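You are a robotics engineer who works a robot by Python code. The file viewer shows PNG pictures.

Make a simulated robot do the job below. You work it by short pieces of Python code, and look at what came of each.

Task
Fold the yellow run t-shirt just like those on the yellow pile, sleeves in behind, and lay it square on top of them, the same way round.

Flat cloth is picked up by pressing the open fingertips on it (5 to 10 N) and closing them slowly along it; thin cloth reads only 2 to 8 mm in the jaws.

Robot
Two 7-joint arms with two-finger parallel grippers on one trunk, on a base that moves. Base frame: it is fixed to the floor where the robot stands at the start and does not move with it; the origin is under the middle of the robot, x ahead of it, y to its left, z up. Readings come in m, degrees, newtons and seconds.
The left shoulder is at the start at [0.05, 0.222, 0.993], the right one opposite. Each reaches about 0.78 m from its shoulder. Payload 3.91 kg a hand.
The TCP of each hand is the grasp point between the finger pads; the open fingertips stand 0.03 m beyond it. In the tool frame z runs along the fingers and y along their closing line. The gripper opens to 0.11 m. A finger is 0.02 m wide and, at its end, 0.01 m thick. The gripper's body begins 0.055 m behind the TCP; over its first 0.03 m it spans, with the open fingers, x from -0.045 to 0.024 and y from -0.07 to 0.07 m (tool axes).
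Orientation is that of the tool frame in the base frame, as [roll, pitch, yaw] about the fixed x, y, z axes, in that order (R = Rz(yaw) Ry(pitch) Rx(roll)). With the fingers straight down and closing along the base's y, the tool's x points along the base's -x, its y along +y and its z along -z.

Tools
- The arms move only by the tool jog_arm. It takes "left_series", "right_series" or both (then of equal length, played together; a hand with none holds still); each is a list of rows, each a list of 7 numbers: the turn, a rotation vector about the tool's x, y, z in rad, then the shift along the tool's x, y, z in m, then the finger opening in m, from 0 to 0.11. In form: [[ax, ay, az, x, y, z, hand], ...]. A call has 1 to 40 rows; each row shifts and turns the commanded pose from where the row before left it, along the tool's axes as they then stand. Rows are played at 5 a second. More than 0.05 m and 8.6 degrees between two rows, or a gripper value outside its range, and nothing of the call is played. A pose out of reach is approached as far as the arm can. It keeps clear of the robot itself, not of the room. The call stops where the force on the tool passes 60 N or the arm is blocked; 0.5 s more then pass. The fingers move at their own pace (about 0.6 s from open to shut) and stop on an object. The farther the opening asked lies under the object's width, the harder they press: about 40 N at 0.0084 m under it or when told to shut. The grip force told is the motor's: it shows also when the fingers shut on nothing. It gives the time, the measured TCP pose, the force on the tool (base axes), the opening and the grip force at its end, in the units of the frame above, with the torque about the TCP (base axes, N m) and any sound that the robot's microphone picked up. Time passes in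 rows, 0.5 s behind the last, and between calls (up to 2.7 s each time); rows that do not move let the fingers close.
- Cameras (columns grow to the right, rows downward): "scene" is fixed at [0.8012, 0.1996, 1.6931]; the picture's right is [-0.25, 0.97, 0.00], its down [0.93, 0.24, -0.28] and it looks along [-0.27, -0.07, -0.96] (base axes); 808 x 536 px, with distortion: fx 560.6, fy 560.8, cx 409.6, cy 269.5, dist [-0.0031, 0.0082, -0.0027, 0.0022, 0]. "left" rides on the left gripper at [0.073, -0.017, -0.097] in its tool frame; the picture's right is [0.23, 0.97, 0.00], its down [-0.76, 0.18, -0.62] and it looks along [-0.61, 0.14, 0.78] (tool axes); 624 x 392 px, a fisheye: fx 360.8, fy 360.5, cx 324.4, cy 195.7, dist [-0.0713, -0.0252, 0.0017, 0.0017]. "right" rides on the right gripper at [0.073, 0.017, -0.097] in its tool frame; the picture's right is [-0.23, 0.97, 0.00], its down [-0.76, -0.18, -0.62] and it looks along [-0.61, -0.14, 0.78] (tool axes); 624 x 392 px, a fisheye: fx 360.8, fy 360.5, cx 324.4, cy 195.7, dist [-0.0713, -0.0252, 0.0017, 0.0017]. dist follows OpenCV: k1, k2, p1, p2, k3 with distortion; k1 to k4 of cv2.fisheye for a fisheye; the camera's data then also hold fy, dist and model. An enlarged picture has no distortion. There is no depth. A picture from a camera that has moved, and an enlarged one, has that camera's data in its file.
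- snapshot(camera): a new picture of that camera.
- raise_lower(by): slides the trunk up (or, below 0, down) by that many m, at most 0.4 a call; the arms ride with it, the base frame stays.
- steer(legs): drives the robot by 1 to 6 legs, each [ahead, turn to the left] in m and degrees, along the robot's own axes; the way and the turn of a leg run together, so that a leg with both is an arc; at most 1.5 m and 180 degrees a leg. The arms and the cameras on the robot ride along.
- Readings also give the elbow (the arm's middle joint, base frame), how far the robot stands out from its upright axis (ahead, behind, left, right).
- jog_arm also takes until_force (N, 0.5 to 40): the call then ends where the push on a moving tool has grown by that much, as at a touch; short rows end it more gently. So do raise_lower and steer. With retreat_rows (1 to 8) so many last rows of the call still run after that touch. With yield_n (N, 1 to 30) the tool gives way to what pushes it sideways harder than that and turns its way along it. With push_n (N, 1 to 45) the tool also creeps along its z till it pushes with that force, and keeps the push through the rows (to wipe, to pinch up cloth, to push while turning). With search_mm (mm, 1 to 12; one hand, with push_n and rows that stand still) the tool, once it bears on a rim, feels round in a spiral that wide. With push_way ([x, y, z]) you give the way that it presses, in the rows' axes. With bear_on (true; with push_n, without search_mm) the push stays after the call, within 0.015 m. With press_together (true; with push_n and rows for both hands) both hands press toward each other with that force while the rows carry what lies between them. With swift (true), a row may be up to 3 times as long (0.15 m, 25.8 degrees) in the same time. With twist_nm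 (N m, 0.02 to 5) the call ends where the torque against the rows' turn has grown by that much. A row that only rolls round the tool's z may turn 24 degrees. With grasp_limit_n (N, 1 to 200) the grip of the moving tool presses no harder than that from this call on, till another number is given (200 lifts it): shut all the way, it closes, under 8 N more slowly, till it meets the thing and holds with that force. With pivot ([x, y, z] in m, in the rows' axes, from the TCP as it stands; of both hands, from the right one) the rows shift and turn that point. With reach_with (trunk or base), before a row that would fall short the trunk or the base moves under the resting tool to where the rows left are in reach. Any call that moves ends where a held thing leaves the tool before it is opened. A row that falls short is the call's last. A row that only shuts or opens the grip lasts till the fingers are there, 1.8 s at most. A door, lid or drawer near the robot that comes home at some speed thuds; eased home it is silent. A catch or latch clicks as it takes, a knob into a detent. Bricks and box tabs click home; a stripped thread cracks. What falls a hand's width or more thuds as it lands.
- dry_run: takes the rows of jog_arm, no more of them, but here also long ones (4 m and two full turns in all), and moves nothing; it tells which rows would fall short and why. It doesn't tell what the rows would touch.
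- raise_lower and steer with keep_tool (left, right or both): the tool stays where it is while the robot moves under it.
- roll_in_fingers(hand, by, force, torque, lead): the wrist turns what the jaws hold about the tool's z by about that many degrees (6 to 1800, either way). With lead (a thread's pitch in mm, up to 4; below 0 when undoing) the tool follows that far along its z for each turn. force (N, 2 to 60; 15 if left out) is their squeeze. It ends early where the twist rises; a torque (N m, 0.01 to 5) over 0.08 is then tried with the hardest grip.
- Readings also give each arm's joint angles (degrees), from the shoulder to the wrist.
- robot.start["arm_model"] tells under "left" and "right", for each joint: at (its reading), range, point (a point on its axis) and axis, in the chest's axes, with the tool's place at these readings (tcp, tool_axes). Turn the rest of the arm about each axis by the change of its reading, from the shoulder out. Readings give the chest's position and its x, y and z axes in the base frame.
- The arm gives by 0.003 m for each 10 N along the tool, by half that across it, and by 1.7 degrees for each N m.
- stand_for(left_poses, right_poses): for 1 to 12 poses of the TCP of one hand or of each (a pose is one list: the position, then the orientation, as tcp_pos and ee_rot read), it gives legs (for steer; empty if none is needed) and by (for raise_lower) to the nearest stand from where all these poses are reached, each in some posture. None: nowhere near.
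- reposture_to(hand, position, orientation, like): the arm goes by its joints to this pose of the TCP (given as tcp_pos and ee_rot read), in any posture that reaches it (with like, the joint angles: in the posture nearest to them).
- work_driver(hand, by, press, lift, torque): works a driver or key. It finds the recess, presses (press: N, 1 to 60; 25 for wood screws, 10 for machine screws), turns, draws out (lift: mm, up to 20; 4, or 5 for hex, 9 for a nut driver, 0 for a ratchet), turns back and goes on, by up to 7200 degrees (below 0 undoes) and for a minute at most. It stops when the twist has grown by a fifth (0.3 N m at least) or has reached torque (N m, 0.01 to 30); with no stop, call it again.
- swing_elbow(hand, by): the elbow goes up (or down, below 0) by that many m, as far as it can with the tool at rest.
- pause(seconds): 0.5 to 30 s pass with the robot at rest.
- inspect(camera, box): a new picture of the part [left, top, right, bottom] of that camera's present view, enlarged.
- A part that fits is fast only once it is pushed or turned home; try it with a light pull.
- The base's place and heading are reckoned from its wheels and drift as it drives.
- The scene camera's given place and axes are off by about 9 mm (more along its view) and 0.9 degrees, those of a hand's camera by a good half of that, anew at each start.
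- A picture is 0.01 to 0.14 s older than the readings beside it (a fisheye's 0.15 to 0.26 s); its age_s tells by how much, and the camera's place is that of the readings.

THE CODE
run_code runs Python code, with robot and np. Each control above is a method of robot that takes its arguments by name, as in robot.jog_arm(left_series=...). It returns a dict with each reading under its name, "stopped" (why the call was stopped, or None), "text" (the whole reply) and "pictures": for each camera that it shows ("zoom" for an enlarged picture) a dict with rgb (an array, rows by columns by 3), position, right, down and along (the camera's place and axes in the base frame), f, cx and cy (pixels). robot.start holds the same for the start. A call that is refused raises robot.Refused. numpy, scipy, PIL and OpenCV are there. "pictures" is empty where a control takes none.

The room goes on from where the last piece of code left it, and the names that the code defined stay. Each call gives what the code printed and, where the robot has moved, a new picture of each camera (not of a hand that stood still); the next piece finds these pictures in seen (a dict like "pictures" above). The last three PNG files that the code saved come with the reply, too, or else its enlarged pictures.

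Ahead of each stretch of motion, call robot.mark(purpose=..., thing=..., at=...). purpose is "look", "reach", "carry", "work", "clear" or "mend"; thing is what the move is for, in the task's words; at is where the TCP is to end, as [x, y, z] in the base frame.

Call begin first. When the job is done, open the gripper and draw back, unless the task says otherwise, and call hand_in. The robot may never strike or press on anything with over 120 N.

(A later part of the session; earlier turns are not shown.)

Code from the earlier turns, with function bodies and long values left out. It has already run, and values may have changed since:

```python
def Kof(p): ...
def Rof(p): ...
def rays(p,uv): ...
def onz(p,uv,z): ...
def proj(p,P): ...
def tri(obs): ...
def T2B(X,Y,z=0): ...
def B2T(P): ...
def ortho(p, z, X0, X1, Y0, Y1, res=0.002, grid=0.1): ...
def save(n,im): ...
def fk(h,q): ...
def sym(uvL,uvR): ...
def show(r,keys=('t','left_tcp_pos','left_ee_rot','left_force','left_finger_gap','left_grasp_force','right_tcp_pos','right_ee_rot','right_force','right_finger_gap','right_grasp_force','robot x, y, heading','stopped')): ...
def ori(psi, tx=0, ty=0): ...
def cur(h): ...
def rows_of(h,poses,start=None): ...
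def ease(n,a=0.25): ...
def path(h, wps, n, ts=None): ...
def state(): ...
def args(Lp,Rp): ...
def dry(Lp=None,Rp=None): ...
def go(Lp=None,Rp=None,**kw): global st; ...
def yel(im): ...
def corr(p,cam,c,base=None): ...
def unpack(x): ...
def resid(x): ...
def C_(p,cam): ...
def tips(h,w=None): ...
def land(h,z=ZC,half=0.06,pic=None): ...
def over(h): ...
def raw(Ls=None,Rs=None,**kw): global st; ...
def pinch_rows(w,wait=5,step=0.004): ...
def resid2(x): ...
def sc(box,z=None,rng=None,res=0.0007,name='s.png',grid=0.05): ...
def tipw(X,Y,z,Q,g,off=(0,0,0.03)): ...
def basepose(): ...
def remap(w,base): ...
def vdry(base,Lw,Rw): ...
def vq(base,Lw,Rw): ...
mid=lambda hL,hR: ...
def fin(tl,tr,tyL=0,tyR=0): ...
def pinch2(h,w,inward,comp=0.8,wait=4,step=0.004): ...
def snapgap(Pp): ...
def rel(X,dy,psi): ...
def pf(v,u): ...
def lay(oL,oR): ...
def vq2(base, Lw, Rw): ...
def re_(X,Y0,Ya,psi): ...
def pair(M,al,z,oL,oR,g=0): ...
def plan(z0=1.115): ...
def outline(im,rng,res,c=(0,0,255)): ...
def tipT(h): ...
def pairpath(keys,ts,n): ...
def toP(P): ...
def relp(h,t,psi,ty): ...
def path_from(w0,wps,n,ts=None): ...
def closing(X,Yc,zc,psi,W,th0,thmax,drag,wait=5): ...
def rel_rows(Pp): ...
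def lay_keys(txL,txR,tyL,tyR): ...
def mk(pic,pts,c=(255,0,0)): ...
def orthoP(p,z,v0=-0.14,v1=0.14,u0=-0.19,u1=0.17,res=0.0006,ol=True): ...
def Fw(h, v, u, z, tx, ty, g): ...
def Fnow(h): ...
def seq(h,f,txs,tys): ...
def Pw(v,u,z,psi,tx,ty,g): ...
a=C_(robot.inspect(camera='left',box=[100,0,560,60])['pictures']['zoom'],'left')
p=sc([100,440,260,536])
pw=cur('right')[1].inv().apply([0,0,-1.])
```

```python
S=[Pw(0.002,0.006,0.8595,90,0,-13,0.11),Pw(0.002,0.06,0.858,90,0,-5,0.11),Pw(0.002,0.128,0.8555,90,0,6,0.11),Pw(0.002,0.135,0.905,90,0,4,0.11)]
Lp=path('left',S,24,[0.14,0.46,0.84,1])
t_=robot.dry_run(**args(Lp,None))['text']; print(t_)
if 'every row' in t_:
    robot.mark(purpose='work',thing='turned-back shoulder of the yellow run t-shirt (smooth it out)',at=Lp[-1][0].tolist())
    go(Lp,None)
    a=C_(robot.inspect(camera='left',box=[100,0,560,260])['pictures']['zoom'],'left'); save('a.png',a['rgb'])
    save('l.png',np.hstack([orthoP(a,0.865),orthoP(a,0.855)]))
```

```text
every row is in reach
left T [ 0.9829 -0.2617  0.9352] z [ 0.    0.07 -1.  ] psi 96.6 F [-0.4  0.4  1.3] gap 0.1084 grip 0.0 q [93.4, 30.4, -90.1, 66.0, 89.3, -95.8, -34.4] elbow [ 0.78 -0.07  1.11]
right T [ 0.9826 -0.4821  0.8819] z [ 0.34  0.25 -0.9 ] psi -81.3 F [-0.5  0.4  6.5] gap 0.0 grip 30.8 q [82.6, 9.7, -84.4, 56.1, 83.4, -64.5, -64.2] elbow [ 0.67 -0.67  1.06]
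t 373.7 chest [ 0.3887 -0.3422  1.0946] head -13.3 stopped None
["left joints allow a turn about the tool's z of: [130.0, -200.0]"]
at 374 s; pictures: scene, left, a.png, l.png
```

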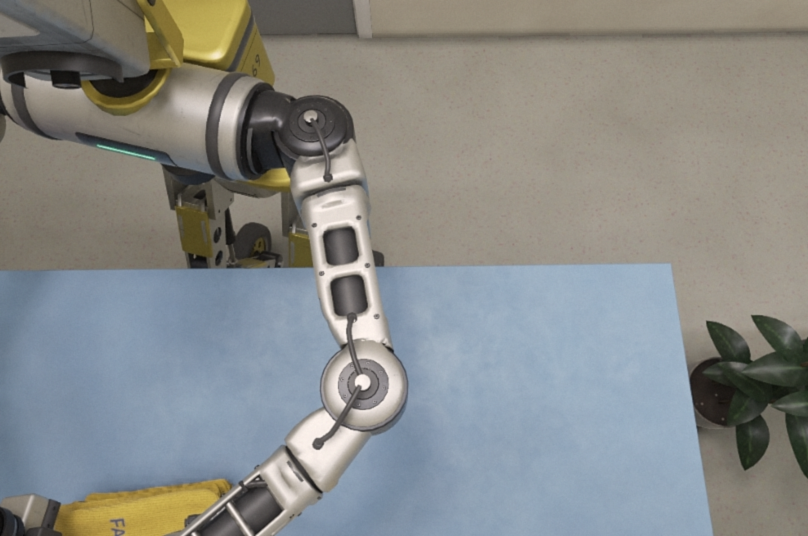

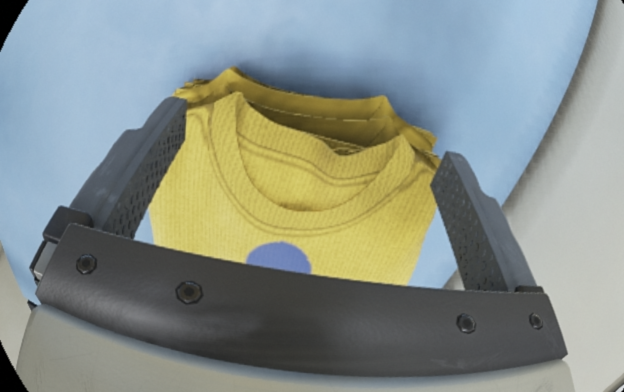

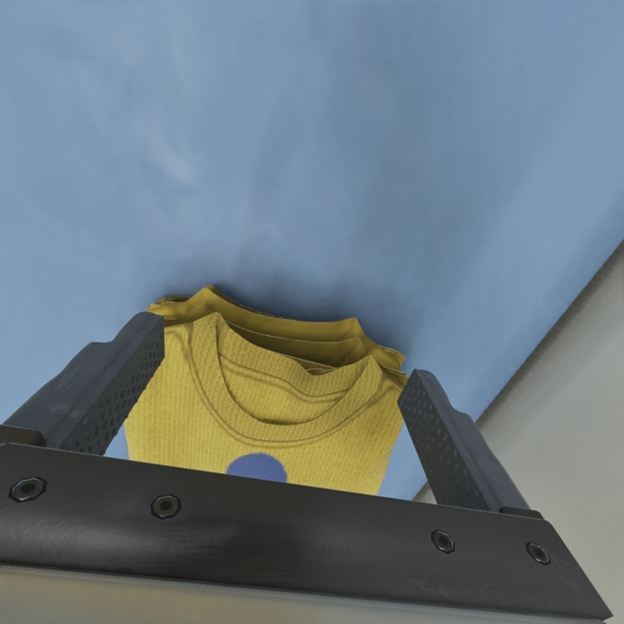

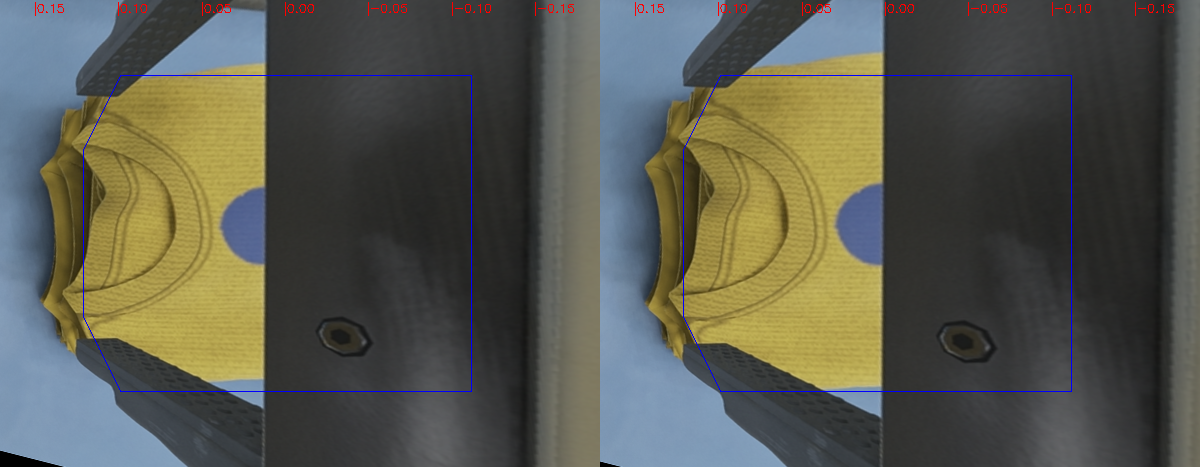

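```python
Lp=path('left',[Pw(-0.01,0.14,0.97,90,0,2,0.11),Pw(-0.11,0.16,1.08,88,4,-6,0.11)],16,[0.35,1])
Rp=path('right',[Pw(-0.013,-0.081,0.90,270,20,15,0.0),Pw(-0.05,-0.11,0.97,268,17,12,0.05),Pw(-0.16,-0.16,1.04,262,12,8,0.09)],16,[0.28,0.58,1])
Rp=snapgap(Rp)
t_=robot.dry_run(**args(Lp,Rp))['text']; print(t_)
if 'every row' in t_:
    robot.mark(purpose='clear',thing='yellow pile with the folded yellow run t-shirt',at=Rp[-1][0].tolist())
    go(Lp,Rp)
    A=C_(robot.snapshot(camera='left')['pictures']['left'],'left'); B=C_(robot.snapshot(camera='right')['pictures']['right'],'right')
    save('l.png',np.hstack([orthoP(A,0.865),orthoP(B,0.865)]))
```

```text
every row is in reach
left T [ 0.8684 -0.2441  1.1099] z [ 0.06 -0.1  -0.99] psi 93.7 F [ 0.3 -0.3  0.2] gap 0.1084 grip 0.0 q [113.5, 46.1, -83.1, 94.1, 108.1, -105.3, -20.0] elbow [0.73 0.01 1.18]
right T [ 0.8494 -0.5745  1.0663] z [ 0.2   0.14 -0.97] psi -90.6 F [ 1.6  2.2 -0.7] gap 0.0869 grip 0.0 q [101.8, 32.8, -77.5, 86.6, 97.2, -95.2, -46.2] elbow [ 0.6  -0.77  1.15]
t 377.4 chest [ 0.3894 -0.3423  1.0946] head -13.3 stopped None
["left joints allow a turn about the tool's z of: [150.0, -200.0]", "right joints allow a turn about the tool's z of: [220.0, -120.0]"]
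at 377 s; pictures: scene, right, left, l.png
```

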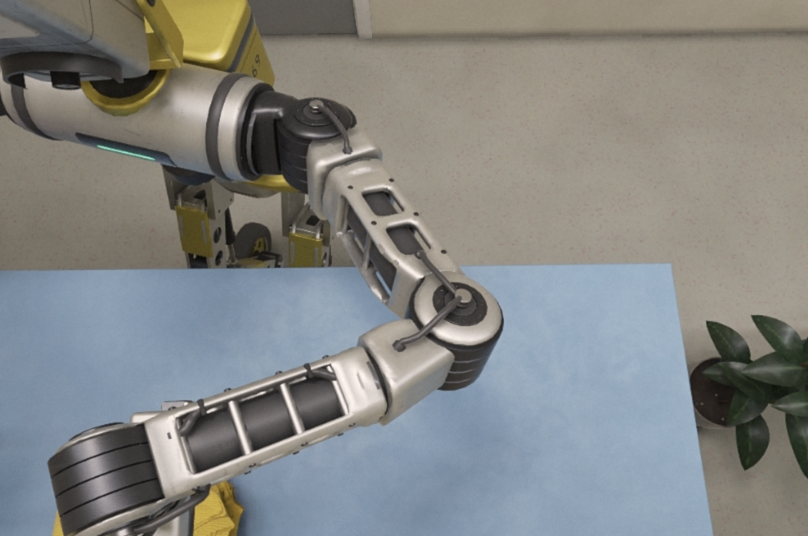

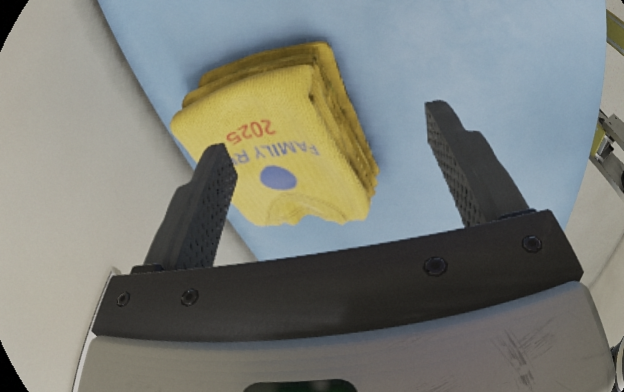

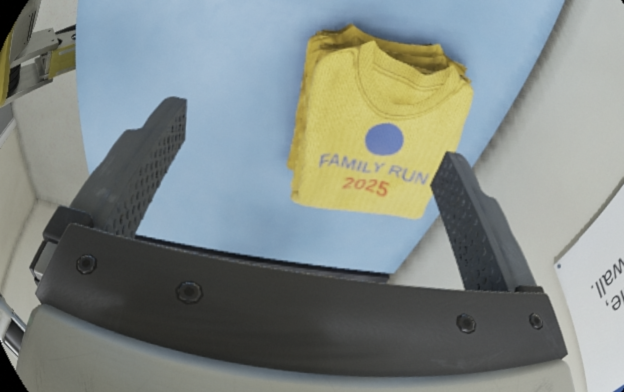

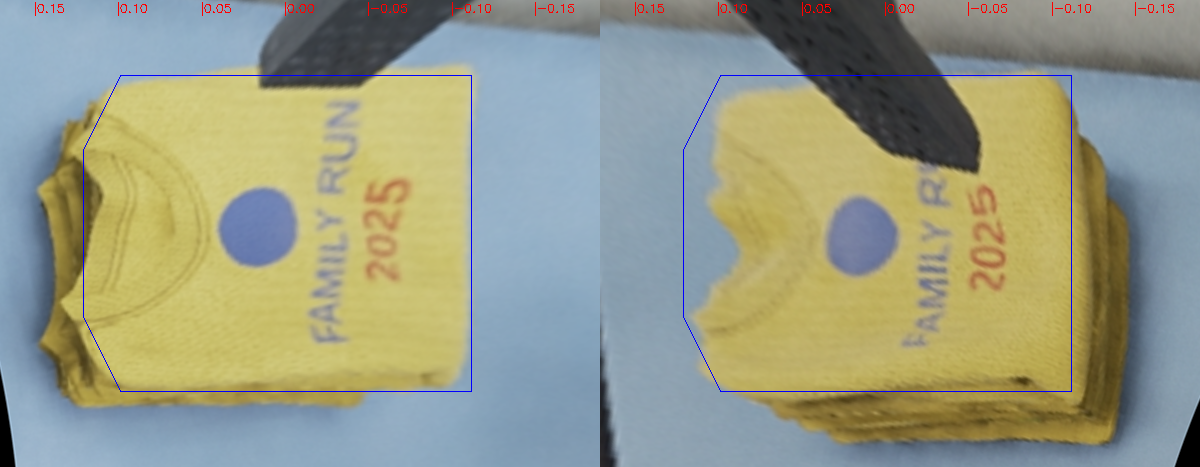

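```python
a=C_(robot.inspect(camera='left',box=[275,15,490,230])['pictures']['zoom'],'left'); b=C_(robot.inspect(camera='right',box=[165,25,390,240])['pictures']['zoom'],'right')
save('a.png',np.hstack([a['rgb'],b['rgb']]))
save('l.png',np.hstack([orthoP(a,0.862),orthoP(b,0.862)]))
```

```text
at 377 s; pictures: a.png, l.png
```

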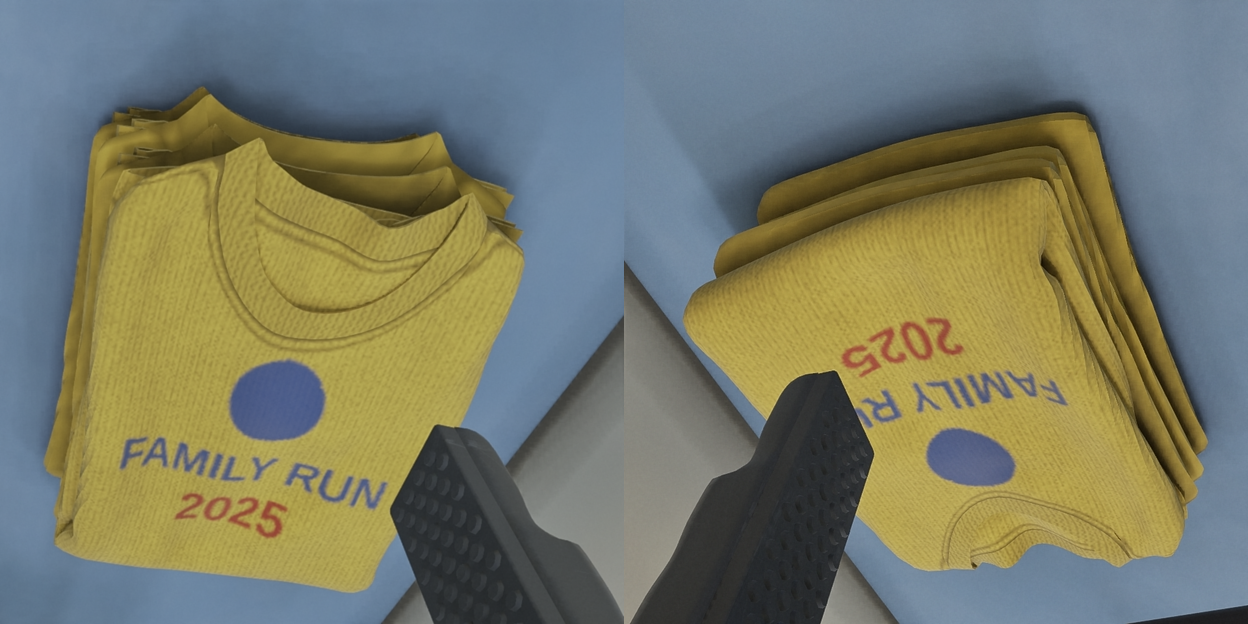

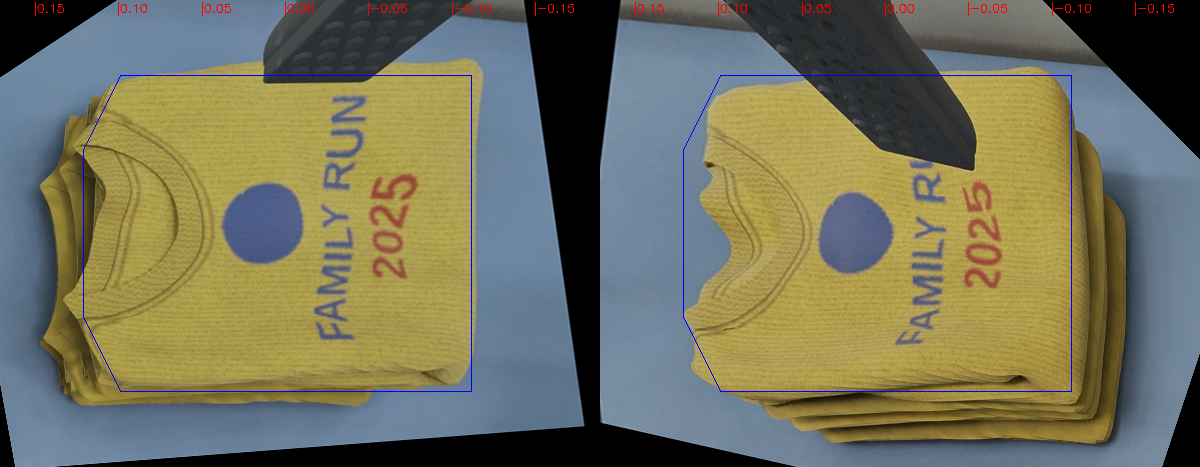

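Request:
hand_in()

```text
Handed in.
```

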